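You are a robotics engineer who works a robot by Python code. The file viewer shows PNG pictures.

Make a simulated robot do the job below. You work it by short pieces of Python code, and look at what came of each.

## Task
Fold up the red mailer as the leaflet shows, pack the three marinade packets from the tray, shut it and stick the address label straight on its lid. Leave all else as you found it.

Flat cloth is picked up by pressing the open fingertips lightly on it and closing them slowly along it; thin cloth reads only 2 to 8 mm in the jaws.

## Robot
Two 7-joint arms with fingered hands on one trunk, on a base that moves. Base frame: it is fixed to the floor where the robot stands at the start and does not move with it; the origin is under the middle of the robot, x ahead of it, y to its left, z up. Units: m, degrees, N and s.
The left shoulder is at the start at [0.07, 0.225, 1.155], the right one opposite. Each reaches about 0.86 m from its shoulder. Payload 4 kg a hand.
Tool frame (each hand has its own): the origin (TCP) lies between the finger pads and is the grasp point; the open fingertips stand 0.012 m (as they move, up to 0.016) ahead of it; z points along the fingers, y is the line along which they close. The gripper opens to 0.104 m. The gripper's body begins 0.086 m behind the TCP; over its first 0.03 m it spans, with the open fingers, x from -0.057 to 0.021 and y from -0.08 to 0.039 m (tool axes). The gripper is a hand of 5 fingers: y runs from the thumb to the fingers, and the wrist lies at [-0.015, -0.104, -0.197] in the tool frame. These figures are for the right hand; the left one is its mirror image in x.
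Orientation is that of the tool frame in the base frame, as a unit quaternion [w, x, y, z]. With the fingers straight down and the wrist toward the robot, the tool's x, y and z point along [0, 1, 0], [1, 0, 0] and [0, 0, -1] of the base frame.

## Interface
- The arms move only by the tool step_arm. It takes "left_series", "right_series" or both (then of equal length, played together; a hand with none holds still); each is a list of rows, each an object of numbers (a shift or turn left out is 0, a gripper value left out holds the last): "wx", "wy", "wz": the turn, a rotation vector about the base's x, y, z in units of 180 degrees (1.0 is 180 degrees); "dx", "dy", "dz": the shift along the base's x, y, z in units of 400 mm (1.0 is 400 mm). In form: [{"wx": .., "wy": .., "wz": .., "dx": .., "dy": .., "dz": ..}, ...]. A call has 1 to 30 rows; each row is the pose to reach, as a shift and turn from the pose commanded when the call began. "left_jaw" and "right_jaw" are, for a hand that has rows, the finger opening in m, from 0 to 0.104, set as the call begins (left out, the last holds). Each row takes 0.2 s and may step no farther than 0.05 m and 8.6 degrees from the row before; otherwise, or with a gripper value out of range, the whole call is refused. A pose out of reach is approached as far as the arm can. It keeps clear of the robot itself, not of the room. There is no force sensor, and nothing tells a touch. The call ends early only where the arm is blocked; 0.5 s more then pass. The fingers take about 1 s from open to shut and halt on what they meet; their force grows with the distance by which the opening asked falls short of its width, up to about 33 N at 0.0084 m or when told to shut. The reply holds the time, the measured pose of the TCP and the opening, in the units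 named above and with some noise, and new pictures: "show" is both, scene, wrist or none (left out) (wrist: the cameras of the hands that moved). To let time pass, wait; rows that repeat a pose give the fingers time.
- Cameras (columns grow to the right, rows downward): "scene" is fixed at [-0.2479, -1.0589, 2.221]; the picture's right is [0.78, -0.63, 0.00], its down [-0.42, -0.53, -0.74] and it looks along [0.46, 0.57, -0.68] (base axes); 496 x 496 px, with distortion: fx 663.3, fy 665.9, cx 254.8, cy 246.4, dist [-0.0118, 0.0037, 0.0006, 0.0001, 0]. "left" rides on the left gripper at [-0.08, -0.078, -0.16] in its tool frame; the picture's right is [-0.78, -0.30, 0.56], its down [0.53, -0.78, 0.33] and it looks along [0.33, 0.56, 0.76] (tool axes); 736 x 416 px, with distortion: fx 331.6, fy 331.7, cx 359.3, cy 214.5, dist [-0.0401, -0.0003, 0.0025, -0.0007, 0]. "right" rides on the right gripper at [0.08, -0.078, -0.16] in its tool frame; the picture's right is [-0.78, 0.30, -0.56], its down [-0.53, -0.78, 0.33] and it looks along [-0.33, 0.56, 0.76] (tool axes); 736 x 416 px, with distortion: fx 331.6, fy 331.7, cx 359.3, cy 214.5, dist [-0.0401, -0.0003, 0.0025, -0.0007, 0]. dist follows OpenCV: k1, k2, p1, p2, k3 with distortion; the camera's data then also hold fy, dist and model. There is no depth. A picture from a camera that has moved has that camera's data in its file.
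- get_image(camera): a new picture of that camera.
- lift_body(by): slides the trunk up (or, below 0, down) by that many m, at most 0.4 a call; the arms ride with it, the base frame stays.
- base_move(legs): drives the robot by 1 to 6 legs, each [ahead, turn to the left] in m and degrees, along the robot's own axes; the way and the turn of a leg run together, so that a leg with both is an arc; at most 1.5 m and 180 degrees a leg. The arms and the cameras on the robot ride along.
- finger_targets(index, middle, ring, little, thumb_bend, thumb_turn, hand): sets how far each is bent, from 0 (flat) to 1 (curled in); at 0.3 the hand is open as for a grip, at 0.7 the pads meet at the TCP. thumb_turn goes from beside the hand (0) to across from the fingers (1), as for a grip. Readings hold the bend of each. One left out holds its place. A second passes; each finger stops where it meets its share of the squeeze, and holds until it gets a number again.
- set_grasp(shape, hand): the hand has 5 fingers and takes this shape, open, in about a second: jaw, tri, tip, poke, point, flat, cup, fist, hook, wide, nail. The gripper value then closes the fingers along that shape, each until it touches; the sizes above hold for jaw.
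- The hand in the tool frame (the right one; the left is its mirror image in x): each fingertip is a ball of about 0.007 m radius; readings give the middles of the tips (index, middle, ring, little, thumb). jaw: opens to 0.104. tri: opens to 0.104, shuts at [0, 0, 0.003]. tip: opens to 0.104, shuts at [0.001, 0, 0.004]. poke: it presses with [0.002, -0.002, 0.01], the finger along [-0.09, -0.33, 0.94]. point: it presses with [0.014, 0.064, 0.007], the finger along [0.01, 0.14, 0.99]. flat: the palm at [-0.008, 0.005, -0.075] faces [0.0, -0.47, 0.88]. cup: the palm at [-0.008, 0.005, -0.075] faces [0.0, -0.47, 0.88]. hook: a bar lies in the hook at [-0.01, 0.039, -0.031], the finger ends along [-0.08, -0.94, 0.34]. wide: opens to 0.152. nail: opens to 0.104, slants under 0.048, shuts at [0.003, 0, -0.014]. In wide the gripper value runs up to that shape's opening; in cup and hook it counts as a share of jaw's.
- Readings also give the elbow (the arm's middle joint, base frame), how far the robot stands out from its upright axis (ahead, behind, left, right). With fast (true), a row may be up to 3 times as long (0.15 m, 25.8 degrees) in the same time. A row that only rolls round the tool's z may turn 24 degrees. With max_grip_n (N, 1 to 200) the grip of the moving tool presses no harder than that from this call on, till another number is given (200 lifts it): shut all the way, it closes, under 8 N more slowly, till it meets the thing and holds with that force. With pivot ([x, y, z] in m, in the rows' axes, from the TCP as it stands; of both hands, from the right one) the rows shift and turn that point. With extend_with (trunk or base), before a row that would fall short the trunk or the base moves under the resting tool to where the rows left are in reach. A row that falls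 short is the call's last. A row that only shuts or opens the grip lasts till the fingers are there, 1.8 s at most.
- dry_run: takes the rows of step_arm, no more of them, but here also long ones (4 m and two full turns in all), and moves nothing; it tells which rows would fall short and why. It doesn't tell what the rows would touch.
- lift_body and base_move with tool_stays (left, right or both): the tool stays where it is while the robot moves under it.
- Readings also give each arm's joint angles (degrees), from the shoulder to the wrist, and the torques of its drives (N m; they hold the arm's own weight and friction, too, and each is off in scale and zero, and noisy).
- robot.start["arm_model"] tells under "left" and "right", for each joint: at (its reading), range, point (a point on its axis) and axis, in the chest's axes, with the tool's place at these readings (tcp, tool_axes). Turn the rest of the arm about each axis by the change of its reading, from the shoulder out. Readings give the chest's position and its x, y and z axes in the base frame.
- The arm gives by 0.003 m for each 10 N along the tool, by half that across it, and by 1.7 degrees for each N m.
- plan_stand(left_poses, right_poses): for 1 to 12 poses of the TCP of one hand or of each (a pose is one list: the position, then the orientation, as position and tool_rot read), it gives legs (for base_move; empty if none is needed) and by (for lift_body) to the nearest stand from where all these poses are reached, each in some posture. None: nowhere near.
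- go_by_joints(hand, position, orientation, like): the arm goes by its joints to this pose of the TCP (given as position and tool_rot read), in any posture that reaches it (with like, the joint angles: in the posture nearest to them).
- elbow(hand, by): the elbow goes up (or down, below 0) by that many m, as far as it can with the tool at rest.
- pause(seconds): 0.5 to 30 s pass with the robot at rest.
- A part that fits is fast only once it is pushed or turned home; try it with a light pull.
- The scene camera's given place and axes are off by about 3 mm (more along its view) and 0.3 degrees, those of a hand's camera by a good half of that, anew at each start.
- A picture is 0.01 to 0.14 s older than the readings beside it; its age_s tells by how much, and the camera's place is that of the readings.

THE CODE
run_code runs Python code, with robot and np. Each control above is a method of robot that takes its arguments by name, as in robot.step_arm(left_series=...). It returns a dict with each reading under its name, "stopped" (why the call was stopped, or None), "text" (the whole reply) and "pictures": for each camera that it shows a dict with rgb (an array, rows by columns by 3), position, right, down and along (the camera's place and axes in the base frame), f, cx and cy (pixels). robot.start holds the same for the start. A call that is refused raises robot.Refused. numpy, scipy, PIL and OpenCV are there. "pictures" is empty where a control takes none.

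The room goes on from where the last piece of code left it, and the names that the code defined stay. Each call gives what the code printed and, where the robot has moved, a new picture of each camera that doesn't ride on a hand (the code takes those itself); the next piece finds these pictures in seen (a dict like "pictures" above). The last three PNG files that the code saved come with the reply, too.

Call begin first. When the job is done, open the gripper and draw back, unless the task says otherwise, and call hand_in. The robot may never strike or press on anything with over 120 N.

Request:
begin()

```text
The code runs in /workdir/runs/start0.
time_s: 0.0
left_position: [0.6107, -0.0143, 1.0845]
left_tool_rot: [0.001, 0.707, 0.707, 0.0]
left_grip_width: 0.1038
left_shape: jaw
left_bend: [0.3, 0.3, 0.3, 0.3, 0.3, 0.97]
left_fingertips: [[-0.0054, 0.0576, 0.0031], [0.0112, 0.0589, 0.0042], [0.0284, 0.0601, 0.0002], [0.0429, 0.0571, -0.0192], [-0.0003, -0.0587, 0.0017]]
left_joint angles: [72.0, -3.1, -38.4, 83.1, 20.3, -112.0, 42.2]
left_joint torques: [17.77, -2.17, 4.68, 4.01, -0.57, 0.61, 0.08]
left_elbow: [0.3857, 0.1962, 1.0684]
right_position: [0.3575, -0.4366, 1.0891]
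right_tool_rot: [0.0, 0.707, 0.707, 0.0]
right_grip_width: 0.1038
right_shape: jaw
right_bend: [0.3, 0.3, 0.3, 0.3, 0.3, 0.97]
right_fingertips: [[0.006, 0.0588, 0.0027], [-0.0107, 0.0589, 0.0035], [-0.0283, 0.0586, -0.0001], [-0.0428, 0.0573, -0.0188], [0.0004, -0.0597, 0.0019]]
right_joint angles: [-2.6, 68.0, 50.6, 127.3, 81.6, -107.0, 20.3]
right_joint torques: [4.55, 14.45, 4.24, -0.11, -0.15, 0.58, 0.22]
right_elbow: [0.0789, -0.5358, 1.0468]
trunk travel left (down, up): [-0.65, 0.29]
robot x, y, heading: [-0.0013, -0.0026, -0.2]
stands out: [0.687, 0.27, 0.308, 0.607]
chest position: [0.0015, 0.0002, 1.1555]
chest axes: [[1.0, 0.0, -0.0002], [0.0, 1.0, 0.0002], [0.0002, -0.0002, 1.0]]
at 0 s; pictures: scene
```

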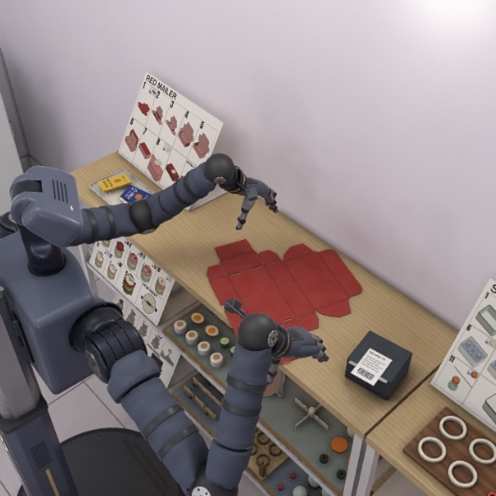

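```python
import numpy as np, cv2, json
from PIL import Image
print(robot.start.keys())
print(json.dumps(robot.start["arm_model"], default=str))
def save(p,name,scale=1):
    im=Image.fromarray(np.asarray(p['rgb']).astype(np.uint8))
    if scale!=1: im=im.resize((int(im.width*scale),int(im.height*scale)),Image.LANCZOS)
    im.save(name)
P={}
for c in ['scene','left','right']:
    r=robot.get_image(camera=c)
    p=r['pictures'][c]; P[c]=p
    print({k:v for k,v in p.items() if k!='rgb'})
    save(p,f'{c}.png',2)
```

```text
dict_keys(['stopped', 'text', 'time_s', 'left_position', 'left_tool_rot', 'left_grip_width', 'left_shape', 'left_bend', 'left_fingertips', 'left_joint angles', 'left_joint torques', 'left_elbow', 'right_position', 'right_tool_rot', 'right_grip_width', 'right_shape', 'right_bend', 'right_fingertips', 'right_joint angles', 'right_joint torques', 'right_elbow', 'trunk travel left (down, up)', 'robot x, y, heading', 'stands out', 'chest position', 'chest axes', 'pictures', 'arm_model'])
{"left": {"at": [71.99, -3.14, -38.44, 83.06, 20.28, -112.02, 42.21], "range": [[-66.0, 170.0], [-23.0, 147.0], [-147.0, 147.0], [2.0, 144.0], [-164.0, 164.0], [-115.0, 115.0], [-172.0, 172.0]], "point": [[0.0698, 0.1552, 0.0], [0.0698, 0.2252, 0.0], [0.1638, 0.2198, -0.0305], [0.3874, 0.1947, -0.0867], [0.4377, 0.1334, -0.0239], [0.5058, 0.0021, 0.1263], [0.5389, 0.0021, 0.0824]], "axis": [[0.0, -1.0, 0.0002], [0.309, 0.0002, 0.9511], [-0.9496, 0.0549, 0.3086], [-0.2329, -0.7822, -0.5778], [-0.3228, 0.6227, -0.7128], [-0.5364, -0.7408, -0.4043], [-0.6019, 0.0001, 0.7986]], "slides": [false, false, false, false, false, false, false], "tcp": [0.6103, -0.0129, -0.0709], "tool_axes": [[-0.0001, 1.0, -0.0002], [1.0, 0.0001, 0.0001], [0.0001, -0.0002, -1.0]]}, "right": {"at": [-2.63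, 67.98, 50.59, 127.31, 81.58, -106.96, 20.3], "range": [[-66.0, 170.0], [-23.0, 147.0], [-147.0, 147.0], [2.0, 144.0], [-164.0, 164.0], [-115.0, 115.0], [-172.0, 172.0]], "point": [[0.0698, -0.1548, 0.0001], [0.0698, -0.2248, 0.0001], [0.0681, -0.3166, -0.0369], [0.0775, -0.5365, -0.1097], [0.139, -0.5219, -0.0306], [0.253, -0.4519, 0.1323], [0.2861, -0.4519, 0.0884]], "axis": [[0.0, -1.0, 0.0002], [-0.999, 0.0, 0.0457], [-0.0171, -0.9271, -0.3743], [-0.7449, -0.2379, 0.6233], [0.5408, 0.3317, 0.773], [0.2774, -0.9379, 0.2084], [0.6018, 0.0005, -0.7987]], "slides": [false, false, false, false, false, false, false], "tcp": [0.3574, -0.4368, -0.0649], "tool_axes": [[-0.0004, 1.0, 0.0004], [1.0, 0.0004, 0.0], [0.0, 0.0004, -1.0]]}}
{'position': array([-0.2479, -1.0589,  2.221 ]), 'right': array([ 0.7787, -0.6274,  0.    ]), 'down': array([-0.4242, -0.5264, -0.7369]), 'along': array([ 0.4623,  0.5738, -0.676 ]), 'f': 663.3, 'cx': 254.8, 'cy': 246.4, 'fy': 665.9, 'dist': array([-0.0118,  0.0037,  0.0006,  0.0001,  0.    ]), 'model': 'radial', 'age_s': 0.115}
{'position': array([ 0.5329, -0.094 ,  1.2461]), 'right': array([-0.296 , -0.7765, -0.5563]), 'down': array([-0.7774,  0.5342, -0.3321]), 'along': array([ 0.555 ,  0.3341, -0.7618]), 'f': 331.6, 'cx': 359.3, 'cy': 214.5, 'fy': 331.7, 'dist': array([-0.0401, -0.0003,  0.0025, -0.0007,  0.    ]), 'model': 'radial', 'age_s': 0.037}
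{'position': array([ 0.2823, -0.3582,  1.2501]), 'right': array([ 0.2959, -0.7767,  0.556 ]), 'down': array([-0.777 , -0.5343, -0.3329]), 'along': array([ 0.5556, -0.3335, -0.7616]), 'f': 331.6, 'cx': 359.3, 'cy': 214.5, 'fy': 331.7, 'dist': array([-0.0401, -0.0003,  0.0025, -0.0007,  0.    ]), 'model': 'radial', 'age_s': 0.022}
at 0 s; pictures: scene.png, left.png, right.png
```

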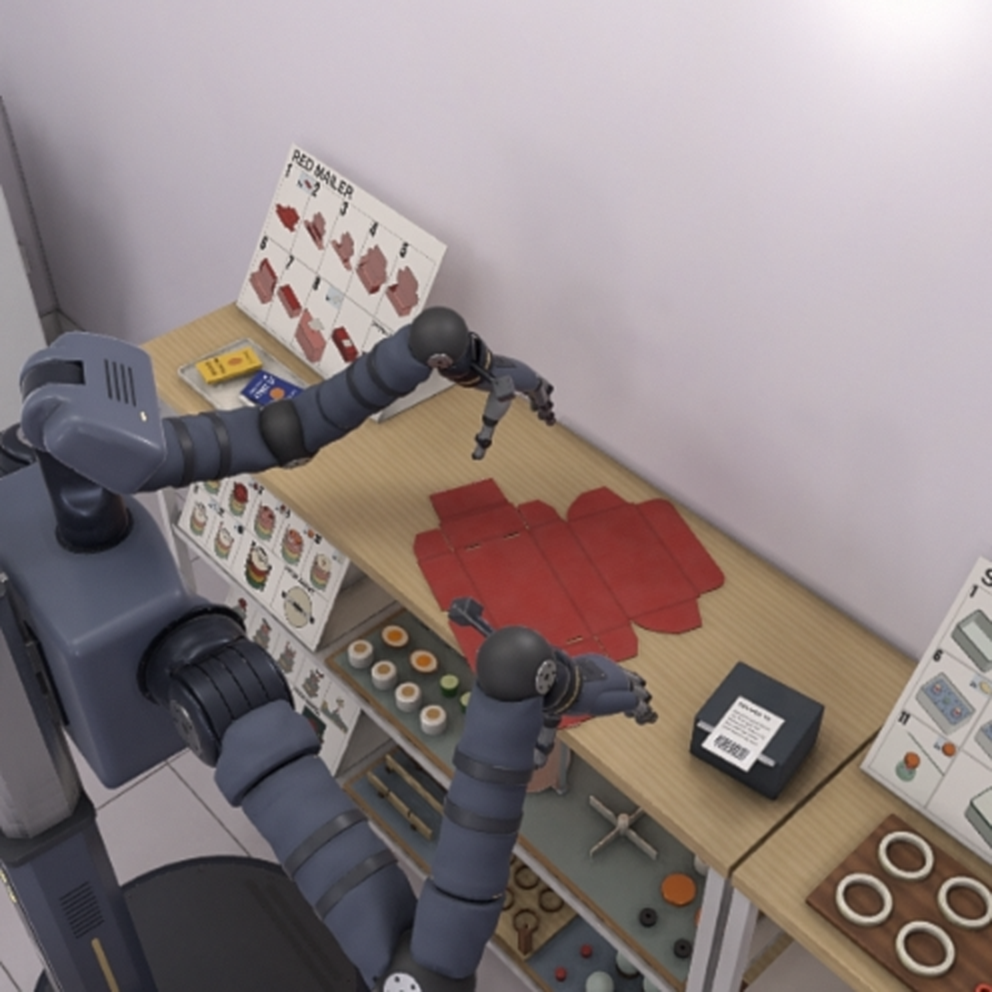

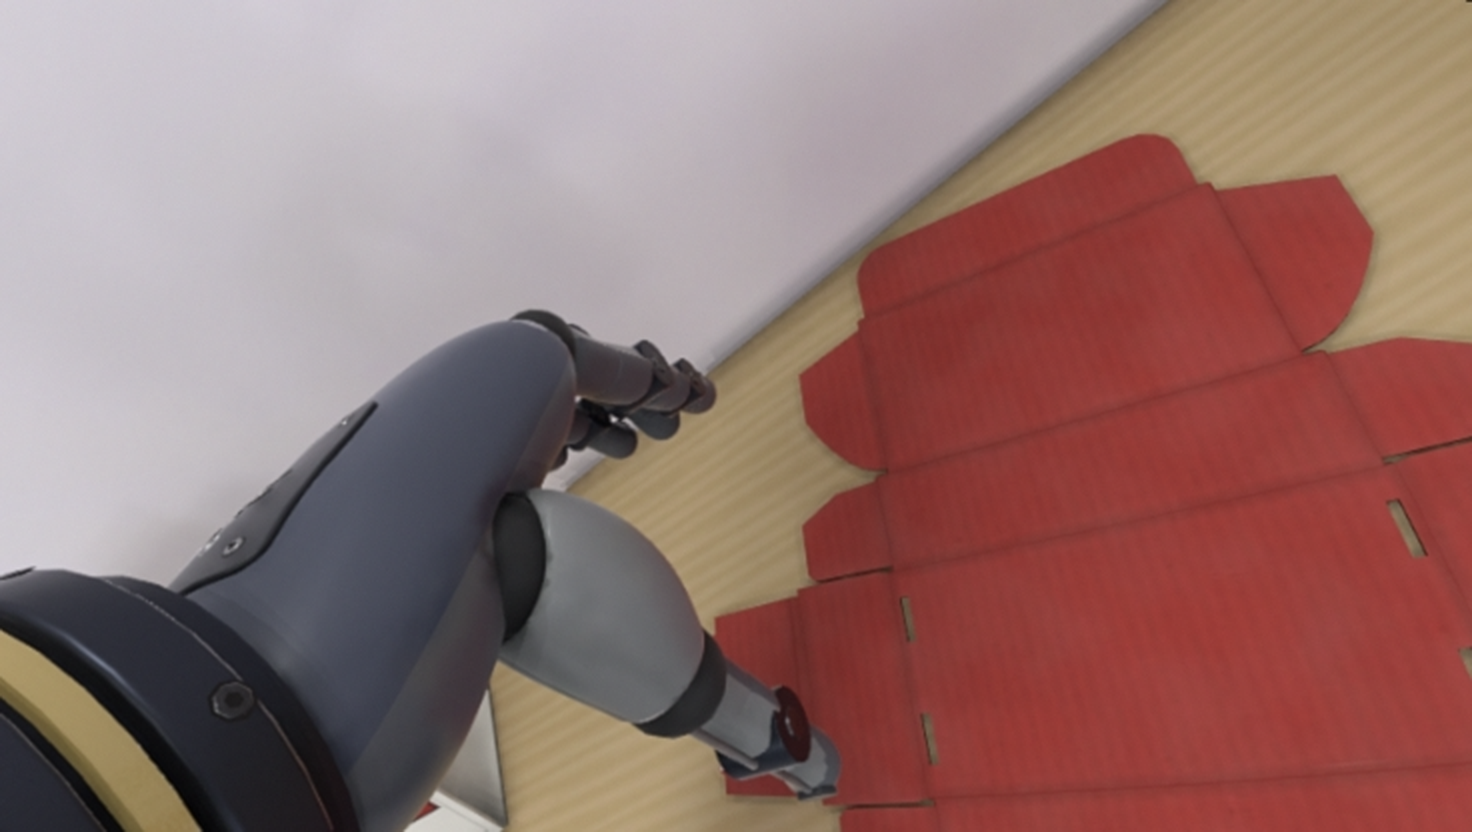

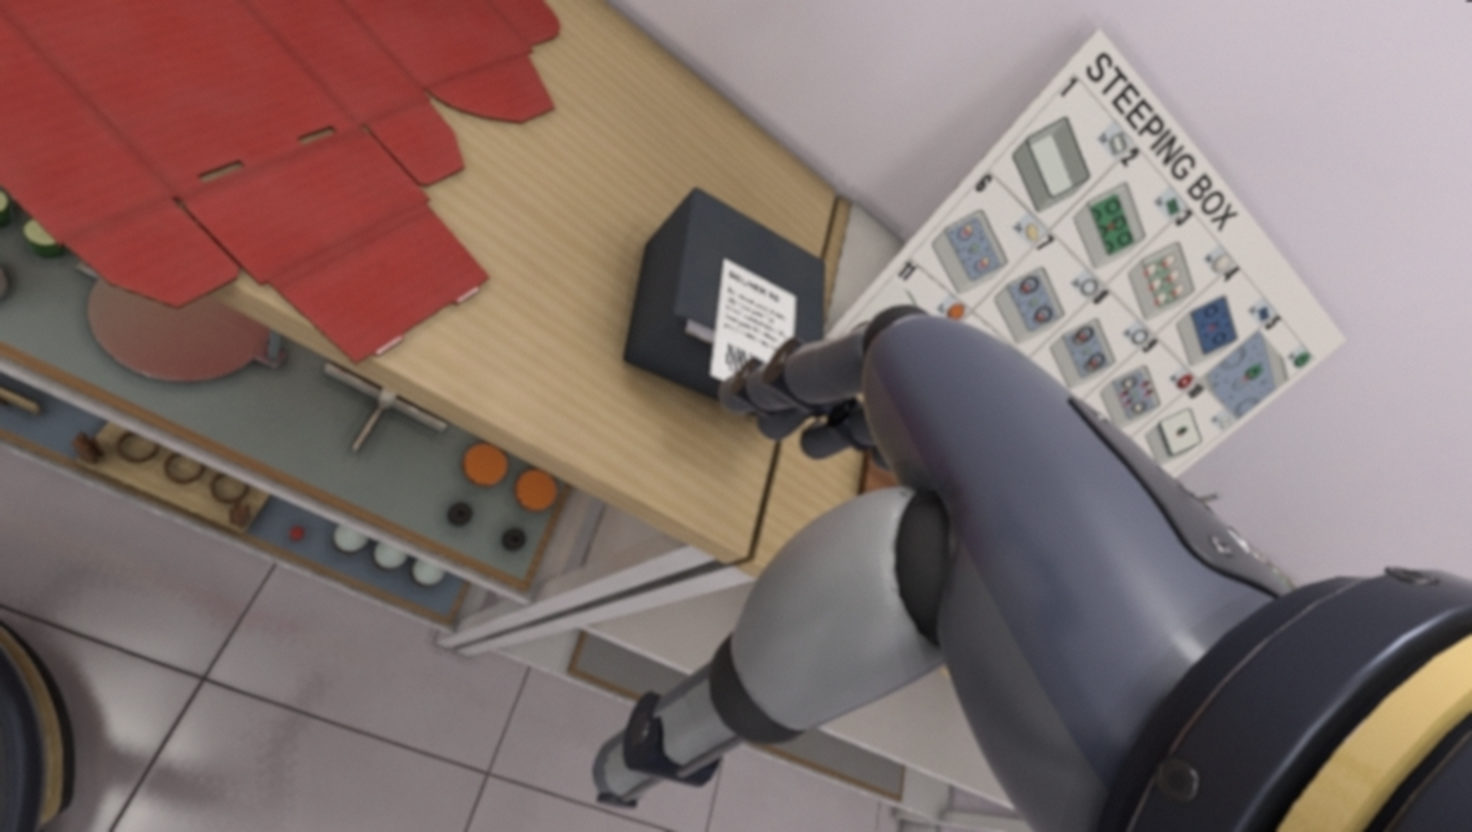

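```python
from scipy.spatial.transform import Rotation as Rot, Slerp
np.set_printoptions(precision=4,suppress=True,linewidth=160)
def Kof(p): return np.array([[p['f'],0,p['cx']],[0,p.get('fy',p['f']),p['cy']],[0,0,1.]])
def Rc(p): return np.stack([p['right'],p['down'],p['along']],1)
def ray(p,u,v):
    x=cv2.undistortPoints(np.array([[[u,v]]],float),Kof(p),np.array(p['dist'],float))[0,0]
    d=Rc(p)@np.array([x[0],x[1],1.]); return np.array(p['position']),d/np.linalg.norm(d)
def onz(p,u,v,z):
    o,d=ray(p,u,v); return o+d*(z-o[2])/d[2]
def proj(p,X):
    X=np.atleast_2d(np.array(X,float)); Y=(X-np.array(p['position']))@Rc(p)
    uv,_=cv2.projectPoints(Y.reshape(-1,1,3),np.zeros(3),np.zeros(3),Kof(p),np.array(p['dist'],float))
    return uv.reshape(-1,2)
def tri(obs):
    A=np.zeros((3,3));b=np.zeros(3);rs=[]
    for p,u,v in obs:
        o,d=ray(p,u,v);M=np.eye(3)-np.outer(d,d);A+=M;b+=M@o;rs.append((o,M))
    X=np.linalg.solve(A,b); return X,[float(np.linalg.norm(M@(X-o))) for o,M in rs]
def q2R(q): return Rot.from_quat([q[1],q[2],q[3],q[0]]).as_matrix()
def R2q(R):
    q=Rot.from_matrix(R).as_quat(); return [float(q[3]),float(q[0]),float(q[1]),float(q[2])]
S,L,Rr=P['scene'],P['left'],P['right']
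print(tri([(S,724/2,586/2),(L,1150/2,135/2)]))
print(tri([(S,702/2,626/2),(L,1337/2,176/2),(Rr,554/2,107/2)]))
print(tri([(S,575/2,639/2),(L,1407/2,528/2),(Rr,317/2,134/2)]))
print(tri([(S,512/2,536/2),(L,908/2,619/2)]))
print(tri([(S,474/2,547/2),(L,930/2,739/2)]))
print(tri([(S,739/2,662/2),(Rr,695/2,188/2)]))
print(tri([(S,732/2,872/2),(Rr,750/2,558/2)]))
```

```text
(array([ 0.7908, -0.2533,  0.879 ]), [0.006782966939350155, 0.006782966939349884])
(array([ 0.7078, -0.293 ,  0.8847]), [0.00529446567809562, 0.0032754465480123243, 0.003760360439246386])
(array([ 0.5593, -0.2043,  0.8835]), [0.005291918506000582, 0.0021158715871452158, 0.0037082290697792604])
(array([0.6184, 0.004 , 0.8789]), [0.004254989499706233, 0.004254989499706469])
(array([0.5616, 0.0215, 0.8772]), [0.0036502469196053908, 0.0036502469196051245])
(array([ 0.6413, -0.4066,  0.9631]), [0.0014390563802110232, 0.0014390563802109014])
(array([ 0.4711, -0.5762,  0.8804]), [0.004088431876104965, 0.004088431876105007])
at 0 s; pictures: none, as the robot has not moved
```

```python
def ortho(p,z,x0,x1,y0,y1,res=0.001,grid=0.05):
    # image: up=+x, right=-y
    xs=np.arange(x1,x0,-res); ys=np.arange(y1,y0,-res)
    XX,YY=np.meshgrid(xs,ys,indexing='ij')
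    X=np.stack([XX.ravel(),YY.ravel(),np.full(XX.size,z)],1)
    Y=(X-np.array(p['position']))@Rc(p)
    xn=Y[:,0]/Y[:,2]; yn=Y[:,1]/Y[:,2]; r2=xn*xn+yn*yn
    k1,k2,p1,p2,k3=p['dist']
    rad=1+k1*r2+k2*r2*r2+k3*r2**3
    xd=xn*rad+2*p1*xn*yn+p2*(r2+2*xn*xn); yd=yn*rad+p1*(r2+2*yn*yn)+2*p2*xn*yn
    u=p['f']*xd+p['cx']; v=p.get('fy',p['f'])*yd+p['cy']
    bad=(Y[:,2]<0.01)|(r2>4); u[bad]=-10; v[bad]=-10
    im=cv2.remap(np.ascontiguousarray(p['rgb']).astype(np.uint8),u.reshape(XX.shape).astype(np.float32),v.reshape(XX.shape).astype(np.float32),cv2.INTER_CUBIC)
    if grid:
        for x in np.arange(np.ceil(x0/grid)*grid,x1,grid):
            r=int(round((x1-x)/res)); 
            for y in np.arange(np.ceil(y0/grid)*grid,y1,grid):
                c=int(round((y1-y)/res)); cv2.drawMarker(im,(c,r),(0,255,255),cv2.MARKER_CROSS,7,1)
            cv2.putText(im,f'{x:.2f}',(2,r+4),cv2.FONT_HERSHEY_SIMPLEX,0.4,(0,0,255),1,cv2.LINE_AA)
        for y in np.arange(np.ceil(y0/grid)*grid,y1,grid):
            c=int(round((y1-y)/res)); cv2.putText(im,f'{y:.2f}',(c-16,12),cv2.FONT_HERSHEY_SIMPLEX,0.4,(0,0,255),1,cv2.LINE_AA)
    return im
Image.fromarray(ortho(S,0.88,0.3,1.0,-0.7,0.9,0.001,0.1)).save('o1.png')
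Image.fromarray(ortho(L,0.882,0.35,0.9,-0.45,0.25,0.0006)).save('o2.png')
Image.fromarray(ortho(Rr,0.882,0.35,0.9,-0.6,0.1,0.0006)).save('o3.png')
```

```text
at 0 s; pictures: o1.png, o2.png, o3.png
```

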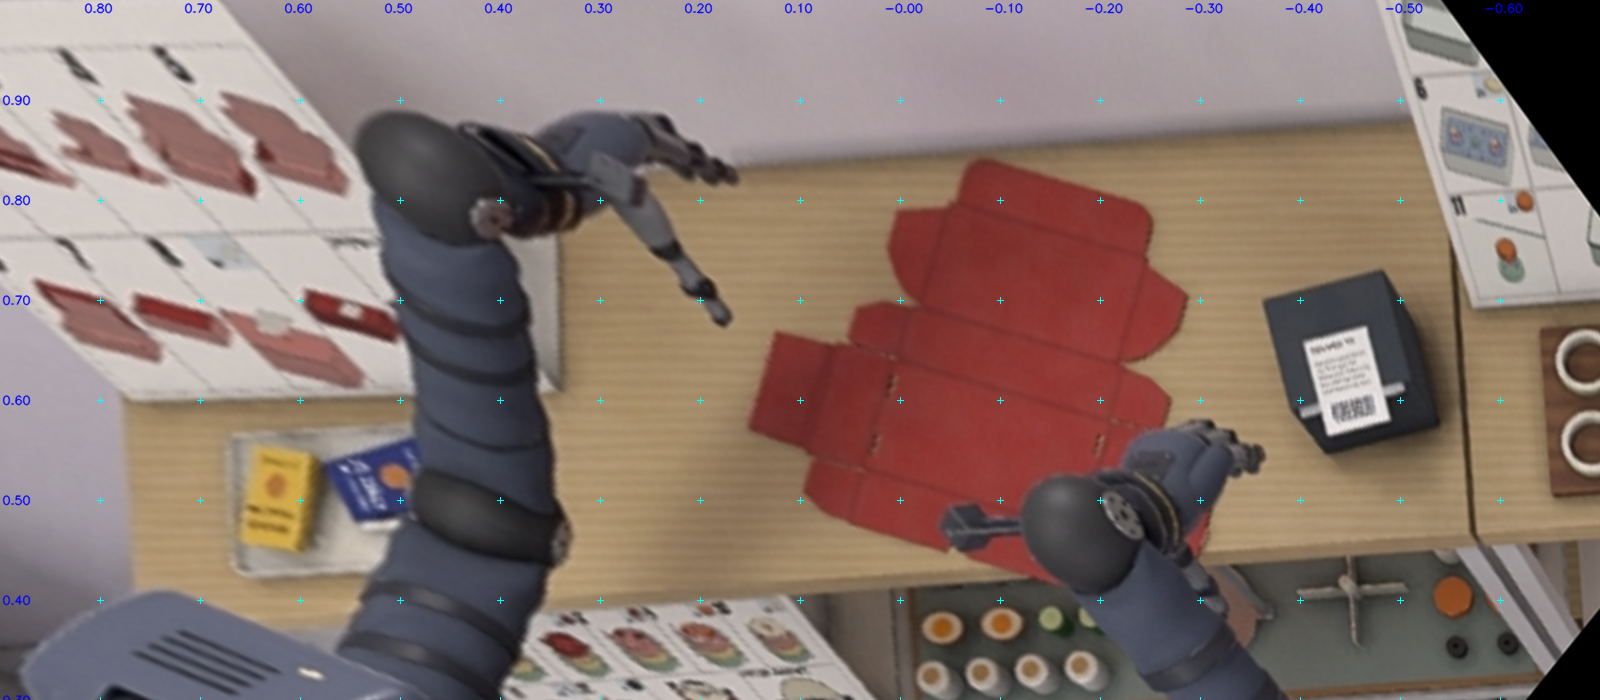

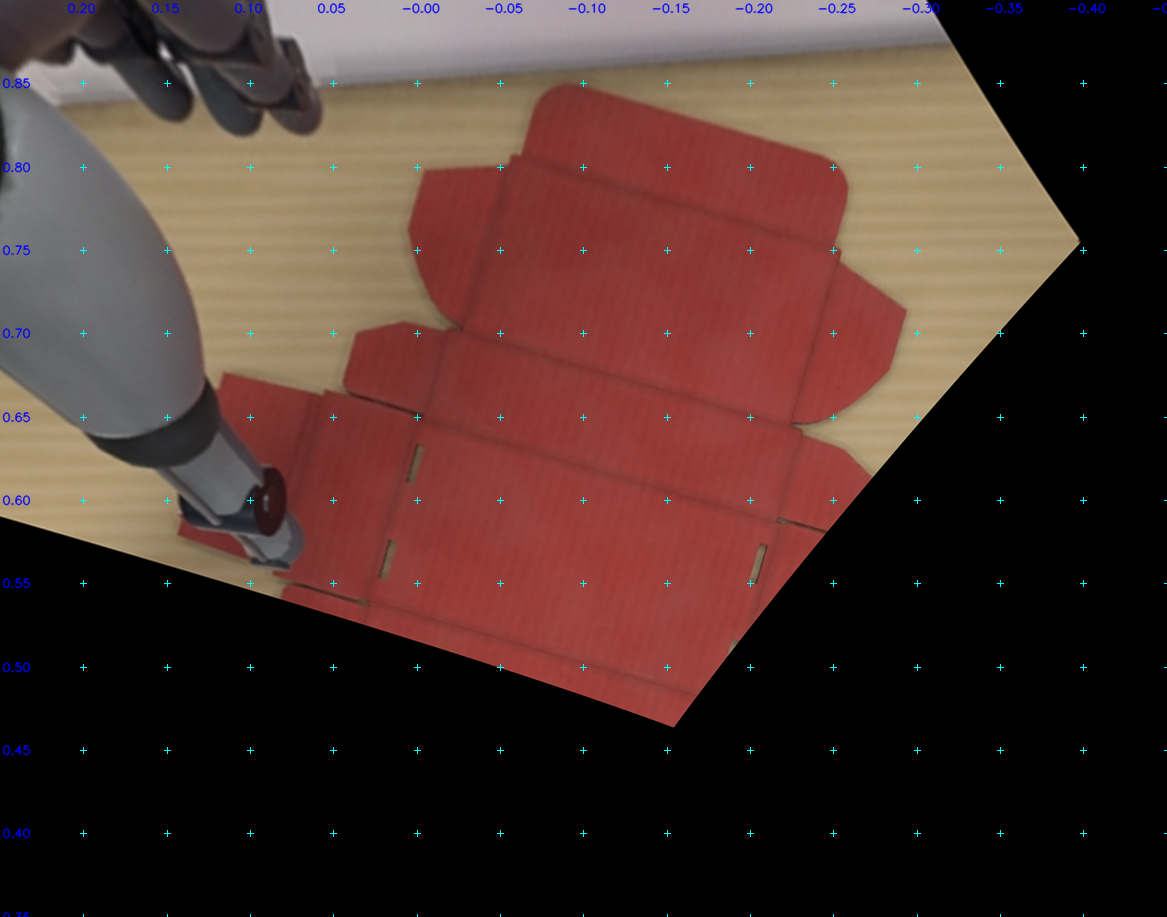

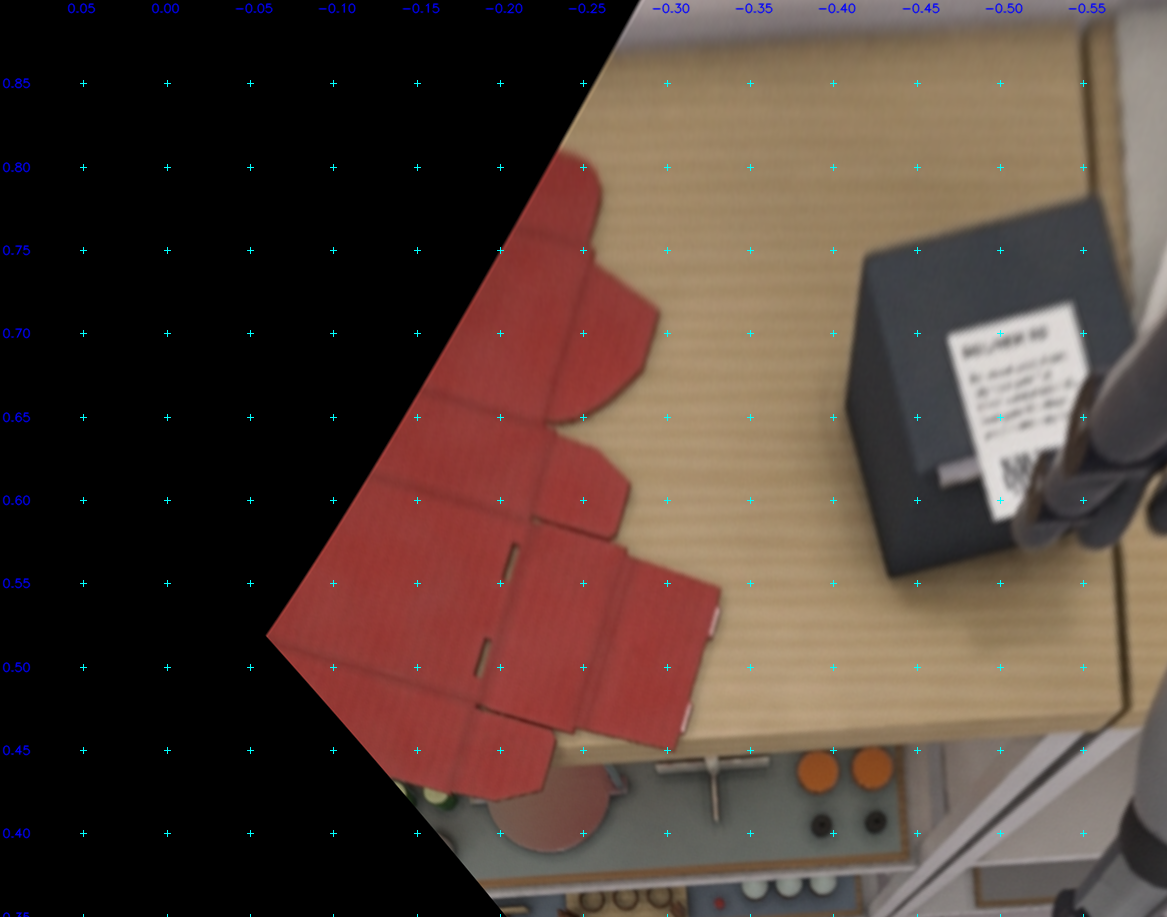

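```python
LAST=dict(robot.start)
CMD={h:(np.array(LAST[h+'_position'],float),q2R(LAST[h+'_tool_rot'])) for h in ('left','right')}
def upd(r):
    for k,v in r.items():
        if k!='pictures': LAST[k]=v
    return r
def meas(h): return np.array(LAST[h+'_position'],float),q2R(LAST[h+'_tool_rot'])
def sync(h=None):
    for hh in ([h] if h else ['left','right']): CMD[hh]=meas(hh)
def ang(Ra,Rb): return np.degrees(np.linalg.norm(Rot.from_matrix(Rb@Ra.T).as_rotvec()))
def interp(a,b,n):
    rv=Rot.from_matrix(b[1]@a[1].T).as_rotvec()
    return [(a[0]+(b[0]-a[0])*k/n,Rot.from_rotvec(rv*k/n).as_matrix()@a[1]) for k in range(1,n+1)]
def nsteps(a,b,ds,da): return max(1,int(np.ceil(np.linalg.norm(b[0]-a[0])/ds-1e-6)),int(np.ceil(ang(a[1],b[1])/da-1e-6)))
def rows(h,poses):
    p0,R0=CMD[h]; out=[]
    for p,R in poses:
        d=(p-p0)/0.4; w=Rot.from_matrix(R@R0.T).as_rotvec()/np.pi
        out.append(dict(dx=float(d[0]),dy=float(d[1]),dz=float(d[2]),wx=float(w[0]),wy=float(w[1]),wz=float(w[2])))
    return out
def status(hs=('left','right')):
    for h in hs:
        p,R=meas(h); print(h,'p',p,'err',(p-CMD[h][0])*1000,'ang %.1f'%ang(R,CMD[h][1]),'w',LAST[h+'_grip_width'],'q',LAST[h+'_joint angles'])
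def play(left=None,right=None,quiet=False,**kw):
    seq={h:s for h,s in (('left',left),('right',right)) if s}
    n=max(len(s) for s in seq.values())
    for h in seq: seq[h]=list(seq[h])+[seq[h][-1]]*(n-len(seq[h]))
    i=0
    while i<n:
        j=min(n,i+30)
        while any(ang(CMD[h][1],p[1])>170 for h in seq for p in seq[h][i:j]): j-=1
        a={h+'_series':rows(h,seq[h][i:j]) for h in seq}
        r=upd(robot.step_arm(**a,**kw))
        for h in seq: CMD[h]=seq[h][j-1]
        if r['stopped']:
            print('STOPPED:',r['stopped']); status(seq.keys())
            for h in seq: sync(h)
            return r
        i=j
    if not quiet: status(seq.keys())
    return r
def way(h,wps,ds=0.03,da=7):
    cur=CMD[h]; out=[]
    for w in wps:
        w=(np.array(w[0],float),cur[1] if w[1] is None else w[1])
        out+=interp(cur,w,nsteps(cur,w,ds,da)); cur=w
    return out
def go(h,p,R=None,ds=0.03,da=7,**kw):
    return play(**{h:way(h,[(p,R)],ds,da)},**kw)
def rel(h,d,ds=0.02,**kw): return go(h,CMD[h][0]+np.array(d,float),None,ds,**kw)
def dry(h,wps,ds=0.05,da=10):
    s=way(h,wps,ds,da)
    if len(s)>30: s=[s[int(round(k))] for k in np.linspace(0,len(s)-1,30)]
    r=robot.dry_run(**{h+'_series':rows(h,s)}); return r['text']
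def pic(c,name=None,scale=2):
    r=robot.get_image(camera=c); p=r['pictures'][c]; P[c]=p
    upd({k:v for k,v in r.items() if k not in('text','stopped')})
    if name is not False: save(p,name or c+'.png',scale)
    return p
def crop(p,u0,v0,u1,v1,name,scale=4):
    im=Image.fromarray(np.asarray(p['rgb']).astype(np.uint8)).crop((u0,v0,u1,v1)); im.resize((im.width*scale,im.height*scale),Image.BICUBIC).save(name)
def Rz(a): return Rot.from_euler('z',a,degrees=True).as_matrix()
def Ry(a): return Rot.from_euler('y',a,degrees=True).as_matrix()
def Rx(a): return Rot.from_euler('x',a,degrees=True).as_matrix()
def Rax(ax,a): ax=np.array(ax,float); return Rot.from_rotvec(ax/np.linalg.norm(ax)*np.radians(a)).as_matrix()
RD=np.array([[0,1,0],[1,0,0],[0,0,-1.]]).T
CAM={}
for h in ('left','right'):
    p0,R0=CMD[h]; CAM[h]=(R0.T@(P[h]['position']-p0),R0.T@Rc(P[h]))
print(CAM)
def campose(h,pos,target,up=(0,0,1),roll=0):
    a=np.array(target,float)-np.array(pos,float); a/=np.linalg.norm(a)
    rt=np.cross(a,np.array(up,float)); rt/=np.linalg.norm(rt); dn=np.cross(a,rt)
    C=np.stack([rt,dn,a],1)@Rz(roll); R=C@CAM[h][1].T
    return np.array(pos,float)-R@CAM[h][0],R
# leaflet corners from scene: bottom edge on table
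for uv in [(237/2,303/2),(381/2,420/2)]: print(onz(S,*uv,0.88))
for roll in (0,-20,20,-40,40):
    T=campose('left',[0.36,0.52,1.22],[0.7,0.5,1.0],roll=roll); print(roll,T[0],T[1].T); print(dry('left',[T])[:400])
```

```text
{'left': (array([-0.0799, -0.0776, -0.1616]), array([[-0.7757,  0.5347,  0.3352],
       [-0.2968, -0.7779,  0.5539],
       [ 0.557 ,  0.3302,  0.7621]])), 'right': (array([ 0.0784, -0.0752, -0.161 ]), array([[-0.7767, -0.5343, -0.3335],
       [ 0.2959, -0.777 ,  0.5556],
       [-0.556 ,  0.3329,  0.7616]]))}
[0.604  0.7686 0.88  ]
[0.617  0.3406 0.88  ]
0 [0.5021 0.5067 1.0853] [[ 0.037   0.7749 -0.631 ]
 [ 0.9033  0.2442  0.3529]
 [ 0.4275 -0.5831 -0.6909]]
every row is in reach
left fingertips at the last pose, as now bent (base frame): [[0.555, 0.516, 1.107], [0.557, 0.528, 1.096], [0.557, 0.544, 1.088], [0.547, 0.566, 1.091], [0.449, 0.492, 1.063]]
-20 [0.5035 0.4946 1.0885] [[-0.1027  0.5531 -0.8268]
 [ 0.8374  0.4966  0.2282]
 [ 0.5368 -0.669  -0.5142]]
every row is in reach
left fingertips at the last pose, as now bent (base frame): [[0.554, 0.519, 1.105], [0.554, 0.528, 1.09], [0.551, 0.541, 1.078], [0.536, 0.561, 1.075], [0.455, 0.465, 1.073]]
20 [0.5031 0.5191 1.0857] [[ 0.2062  0.9012 -0.381 ]
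 [ 0.9162 -0.041   0.3987]
 [ 0.3437 -0.4314 -0.8342]]
every row is in reach
left fingertips at the last pose, as now bent (base frame): [[0.556, 0.511, 1.108], [0.561, 0.526, 1.101], [0.564, 0.543, 1.098], [0.557, 0.565, 1.107], [0.449, 0.522, 1.06]]
-40 [0.5071 0.4845 1.095 ] [[-0.1962  0.2625 -0.9447]
 [ 0.7266  0.6859  0.0397]
 [ 0.6584 -0.6788 -0.3253]]
every row is in reach
left fingertips at the last pose, as now bent (base frame): [[0.552, 0.522, 1.101], [0.55, 0.526, 1.085], [0.545, 0.534, 1.07], [0.527, 0.549, 1.062], [0.465, 0.444, 1.091]]
40 [0.5063 0.5306 1.0896] [[ 0.3844  0.9169 -0.1071]
 [ 0.8746 -0.3246  0.3602]
 [ 0.2955 -0.2321 -0.9268]]
every row is in reach
left fingertips at the last pose, as now bent (base frame): [[0.555, 0.507, 1.108], [0.563, 0.522, 1.105], [0.569, 0.538, 1.108], [0.567, 0.557, 1.123], [0.455, 0.55, 1.066]]
at 0 s; pictures: scene
```

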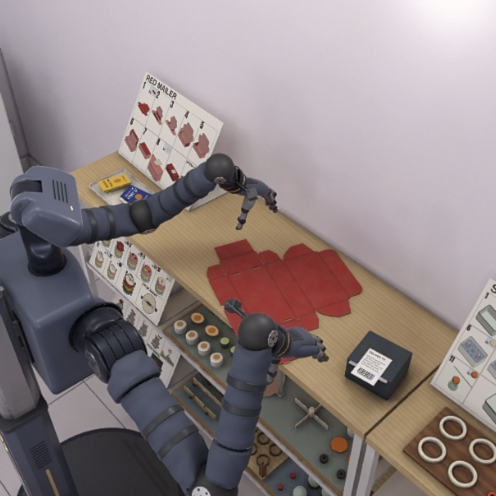

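```python
CAM['left']=(np.array([-0.08,-0.078,-0.16]),CAM['left'][1]); CAM['right']=(np.array([0.08,-0.078,-0.16]),CAM['right'][1])
CMD['left']=(np.array([0.6103,-0.0129,1.0846]),RD.copy()); CMD['right']=(np.array([0.3574,-0.4368,1.0906]),RD.copy())
T=campose('left',[0.34,0.62,1.17],[0.66,0.66,1.0],roll=0)
print(T[0]); w=[([0.5,0.2,1.12],None),T]
print(dry('left',w))
play(left=way('left',w,0.04,7))
pic('left')
```

```text
[0.4928 0.6352 1.0496]
every row is in reach
left fingertips at the last pose, as now bent (base frame): [[0.542, 0.652, 1.076], [0.542, 0.665, 1.065], [0.54, 0.681, 1.057], [0.526, 0.7, 1.059], [0.446, 0.61, 1.022]]
left p [0.4901 0.6346 1.0493] err [-2.7156 -0.5614 -0.2783] ang 0.5 w 0.1036 q [7.0, 53.2, 47.7, 77.2, 88.4, -69.7, -6.8]
at 5 s; pictures: scene, left.png
```

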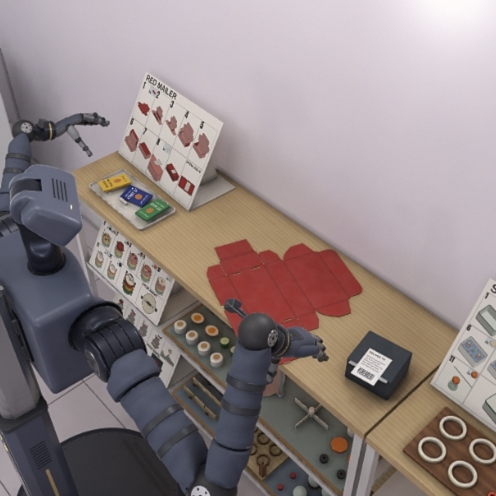

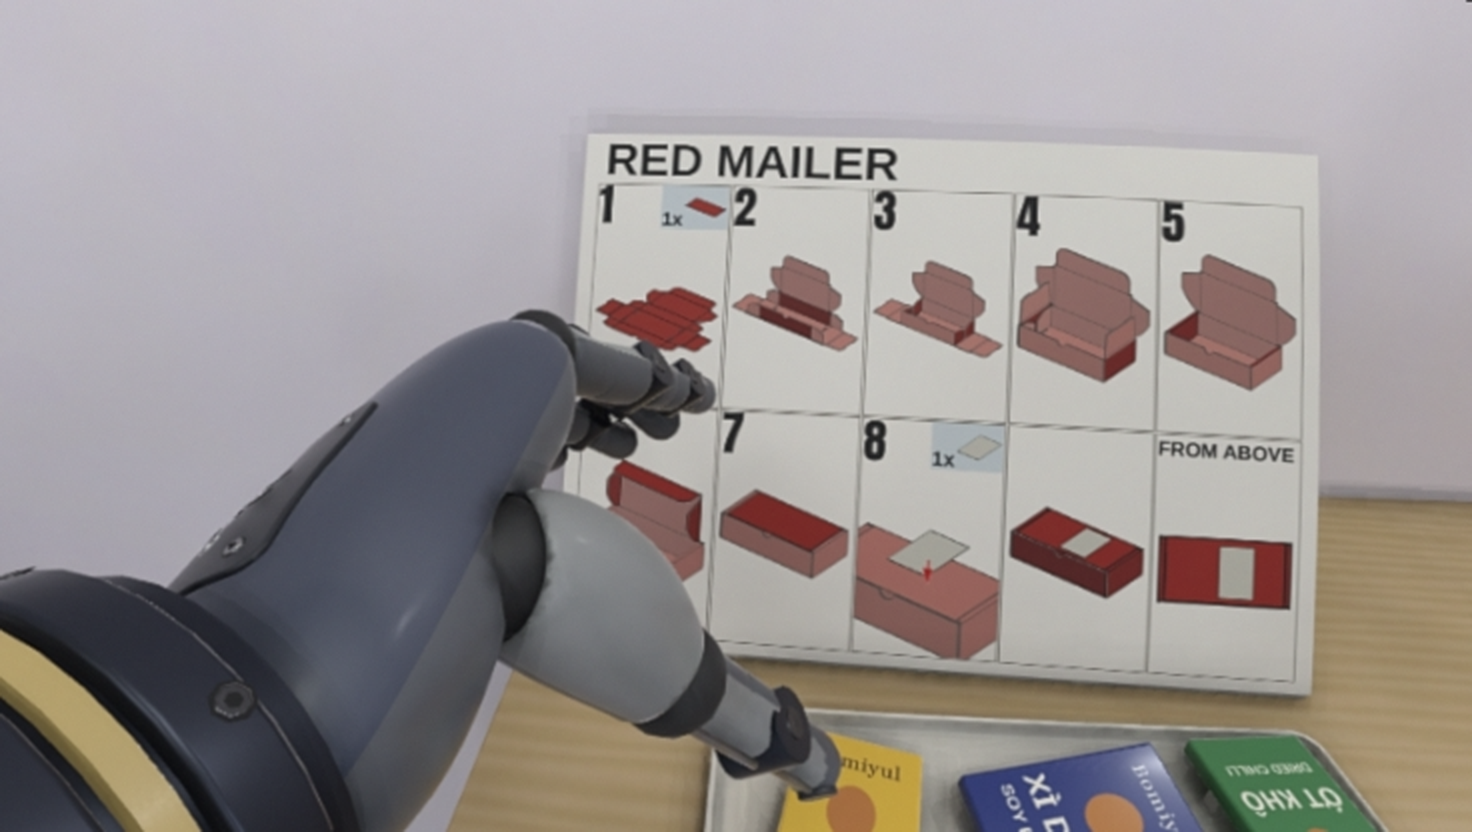

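```python
LF0=P['left']
upd(robot.set_grasp(shape='fist',hand='left'))
T=campose('left',[0.44,0.70,1.17],[0.68,0.72,1.04],roll=0)
print(T[0]); print(dry('left',[T]))
go('left',*T)
LF1=pic('left')
```

```text
[0.5921 0.7088 1.0481]
left hand would fall short: row 3 (row 3: the arm is stretched; short by 0.004 m and 0.0 degrees; no clear posture reaches the last pose from here; it does with the base 0.2 m ahead and 0.0 to the left; it does with the tool turned by [9.0, -4.0, 11.0] degrees about the base axes; with extend_with the robot looks for a place from which the rows are in reach)
left fingertips at the last pose, as now bent (base frame): [[0.557, 0.728, 1.083], [0.556, 0.741, 1.075], [0.55, 0.755, 1.066], [0.549, 0.765, 1.06], [0.599, 0.709, 1.081]]
left p [0.5884 0.7055 1.0471] err [-3.7215 -3.2531 -0.9727] ang 0.4 w 0.0 q [69.3, 59.8, 6.2, 15.1, 83.6, -71.5, -38.7]
at 8 s; pictures: scene, left.png
```

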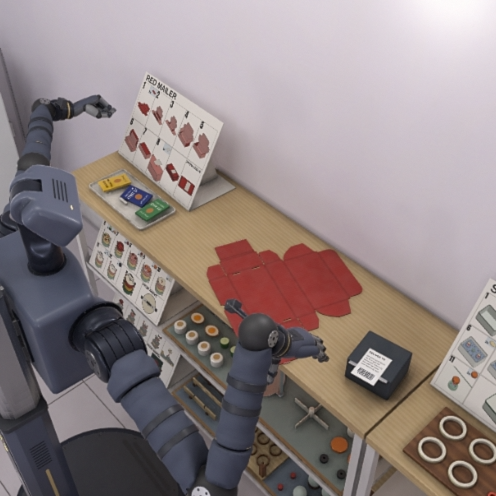

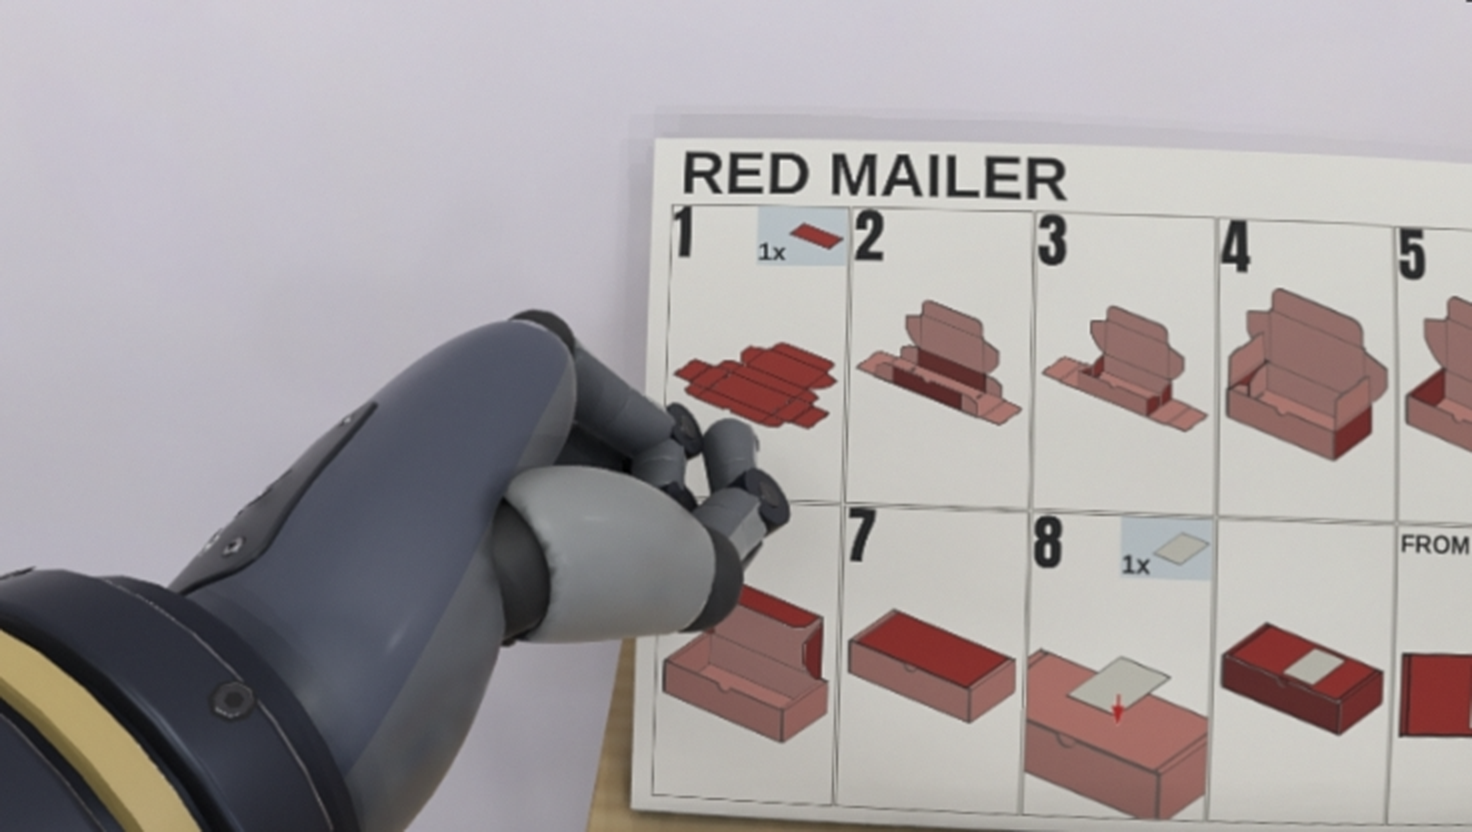

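```python
crop(LF1,325,130,720,240,'c1.png',4)
T=campose('left',[0.44,0.52,1.17],[0.68,0.54,1.04],roll=0)
go('left',*T)
LF2=pic('left',False)
crop(LF2,300,100,620,410,'c2.png',4)
T=campose('left',[0.34,0.52,1.20],[0.50,0.64,0.88],roll=0)
print(T[0]); print(dry('left',[T]))
```

```text
left p [0.5871 0.5266 1.0501] err [-5.0215 -2.1531  2.0273] ang 0.1 w 0.0 q [16.3, 51.5, 25.0, 86.4, 80.0, -57.0, 7.9]
[0.4    0.5601 1.0187]
every row is in reach
left fingertips at the last pose, as now bent (base frame): [[0.372, 0.571, 1.069], [0.361, 0.577, 1.06], [0.346, 0.584, 1.056], [0.336, 0.591, 1.053], [0.412, 0.57, 1.044]]
at 10 s; pictures: scene, c1.png, c2.png
```

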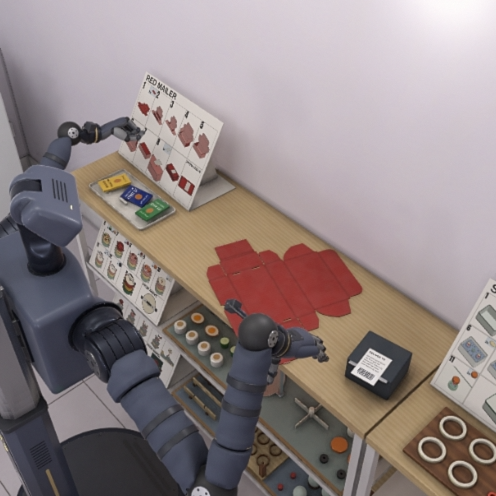

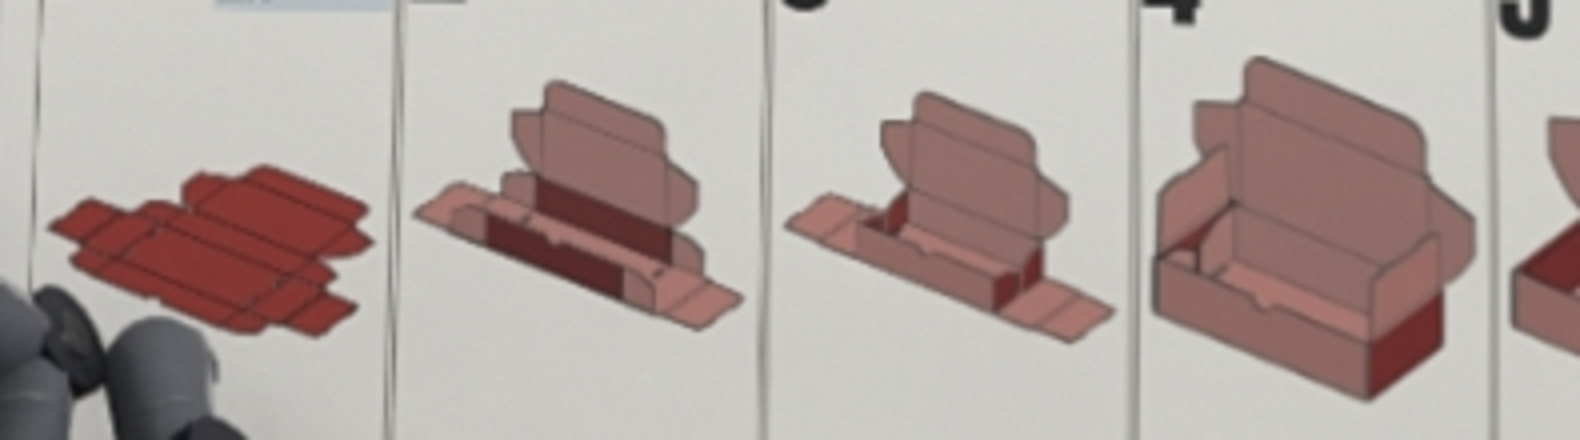

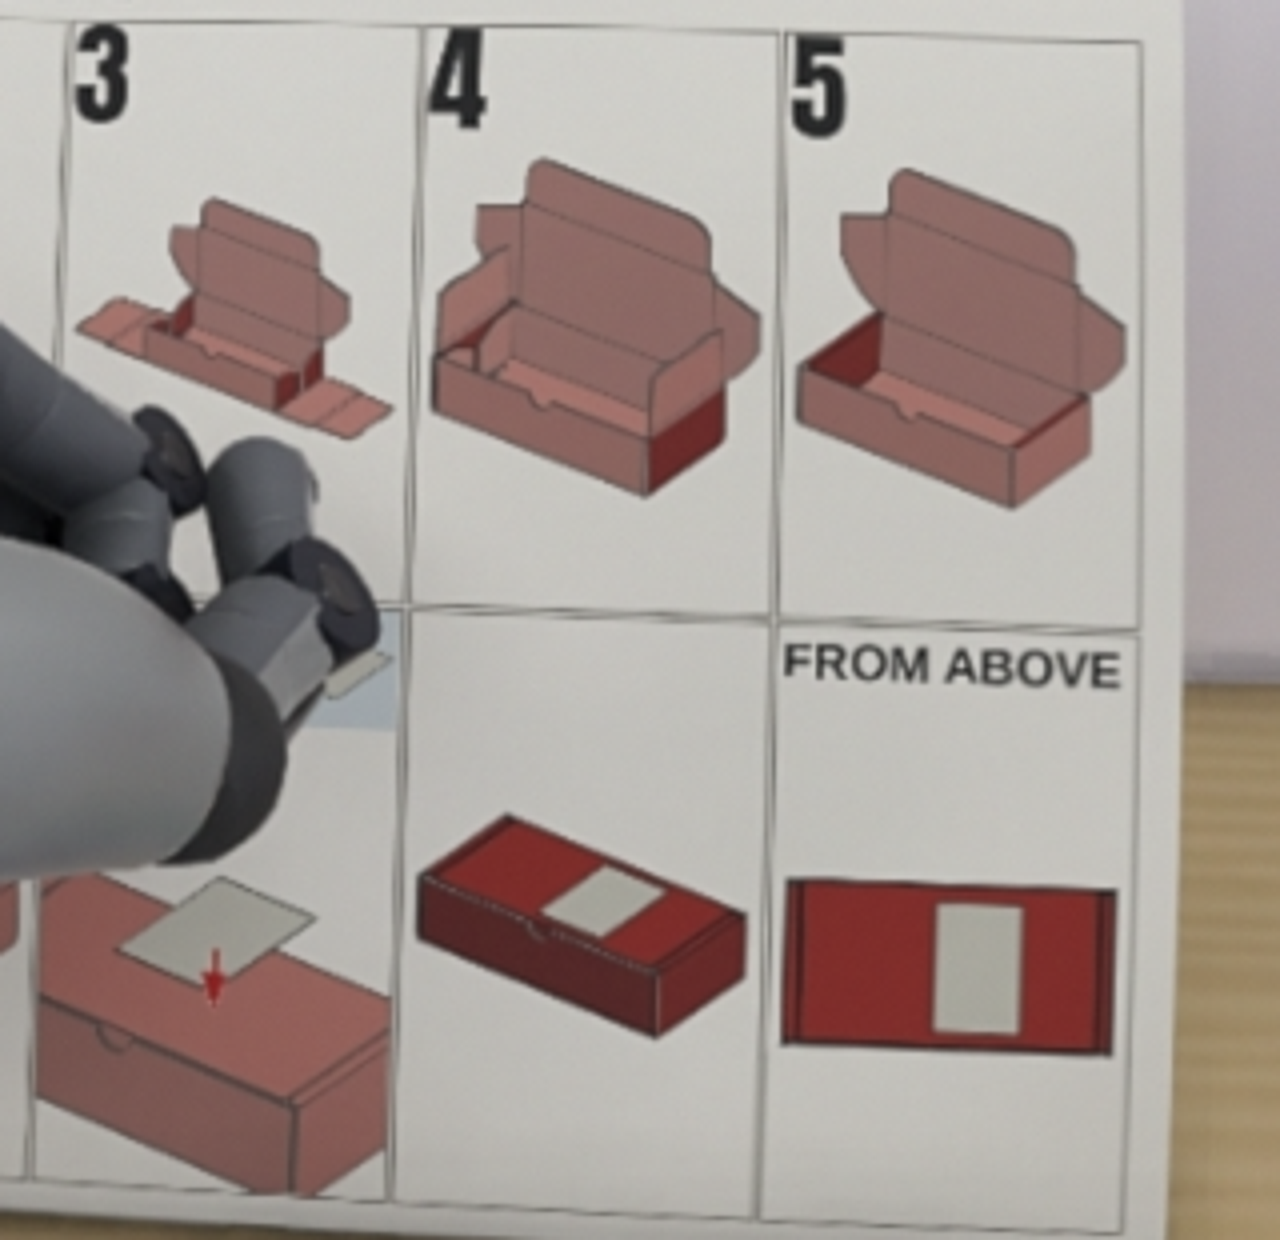

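```python
def avgpose(h,n=6):
    ps=[];Rs=[]
    for i in range(n):
        r=robot.get_image(camera='scene'); ps.append(r[h+'_position']); Rs.append(q2R(r[h+'_tool_rot']))
    return np.mean(ps,0),Rot.from_matrix(np.array(Rs)).mean().as_matrix(),np.std(ps,0)
r=robot.get_image(camera='scene'); print(r['text'])
crop(LF1,320,250,520,400,'c1.png',6)
go('left',[0.48,0.53,1.08])
T=campose('left',[0.36,0.56,1.22],[0.50,0.66,0.88],roll=0)
go('left',*T)
TR1=pic('left')
```

```text
taken
left p [0.4778 0.528  1.0792] err [-2.2 -2.  -0.8] ang 0.1 w 0.0 q [-2.0, 48.8, 50.1, 103.0, 83.8, -68.2, 12.3]
left p [0.4017 0.5865 1.0314] err [-5.731  -2.5741 -1.5469] ang 0.5 w 0.0 q [-14.9, 57.7, 58.3, 106.3, 64.7, -91.7, 51.9]
at 13 s; pictures: scene, c1.png, left.png
```

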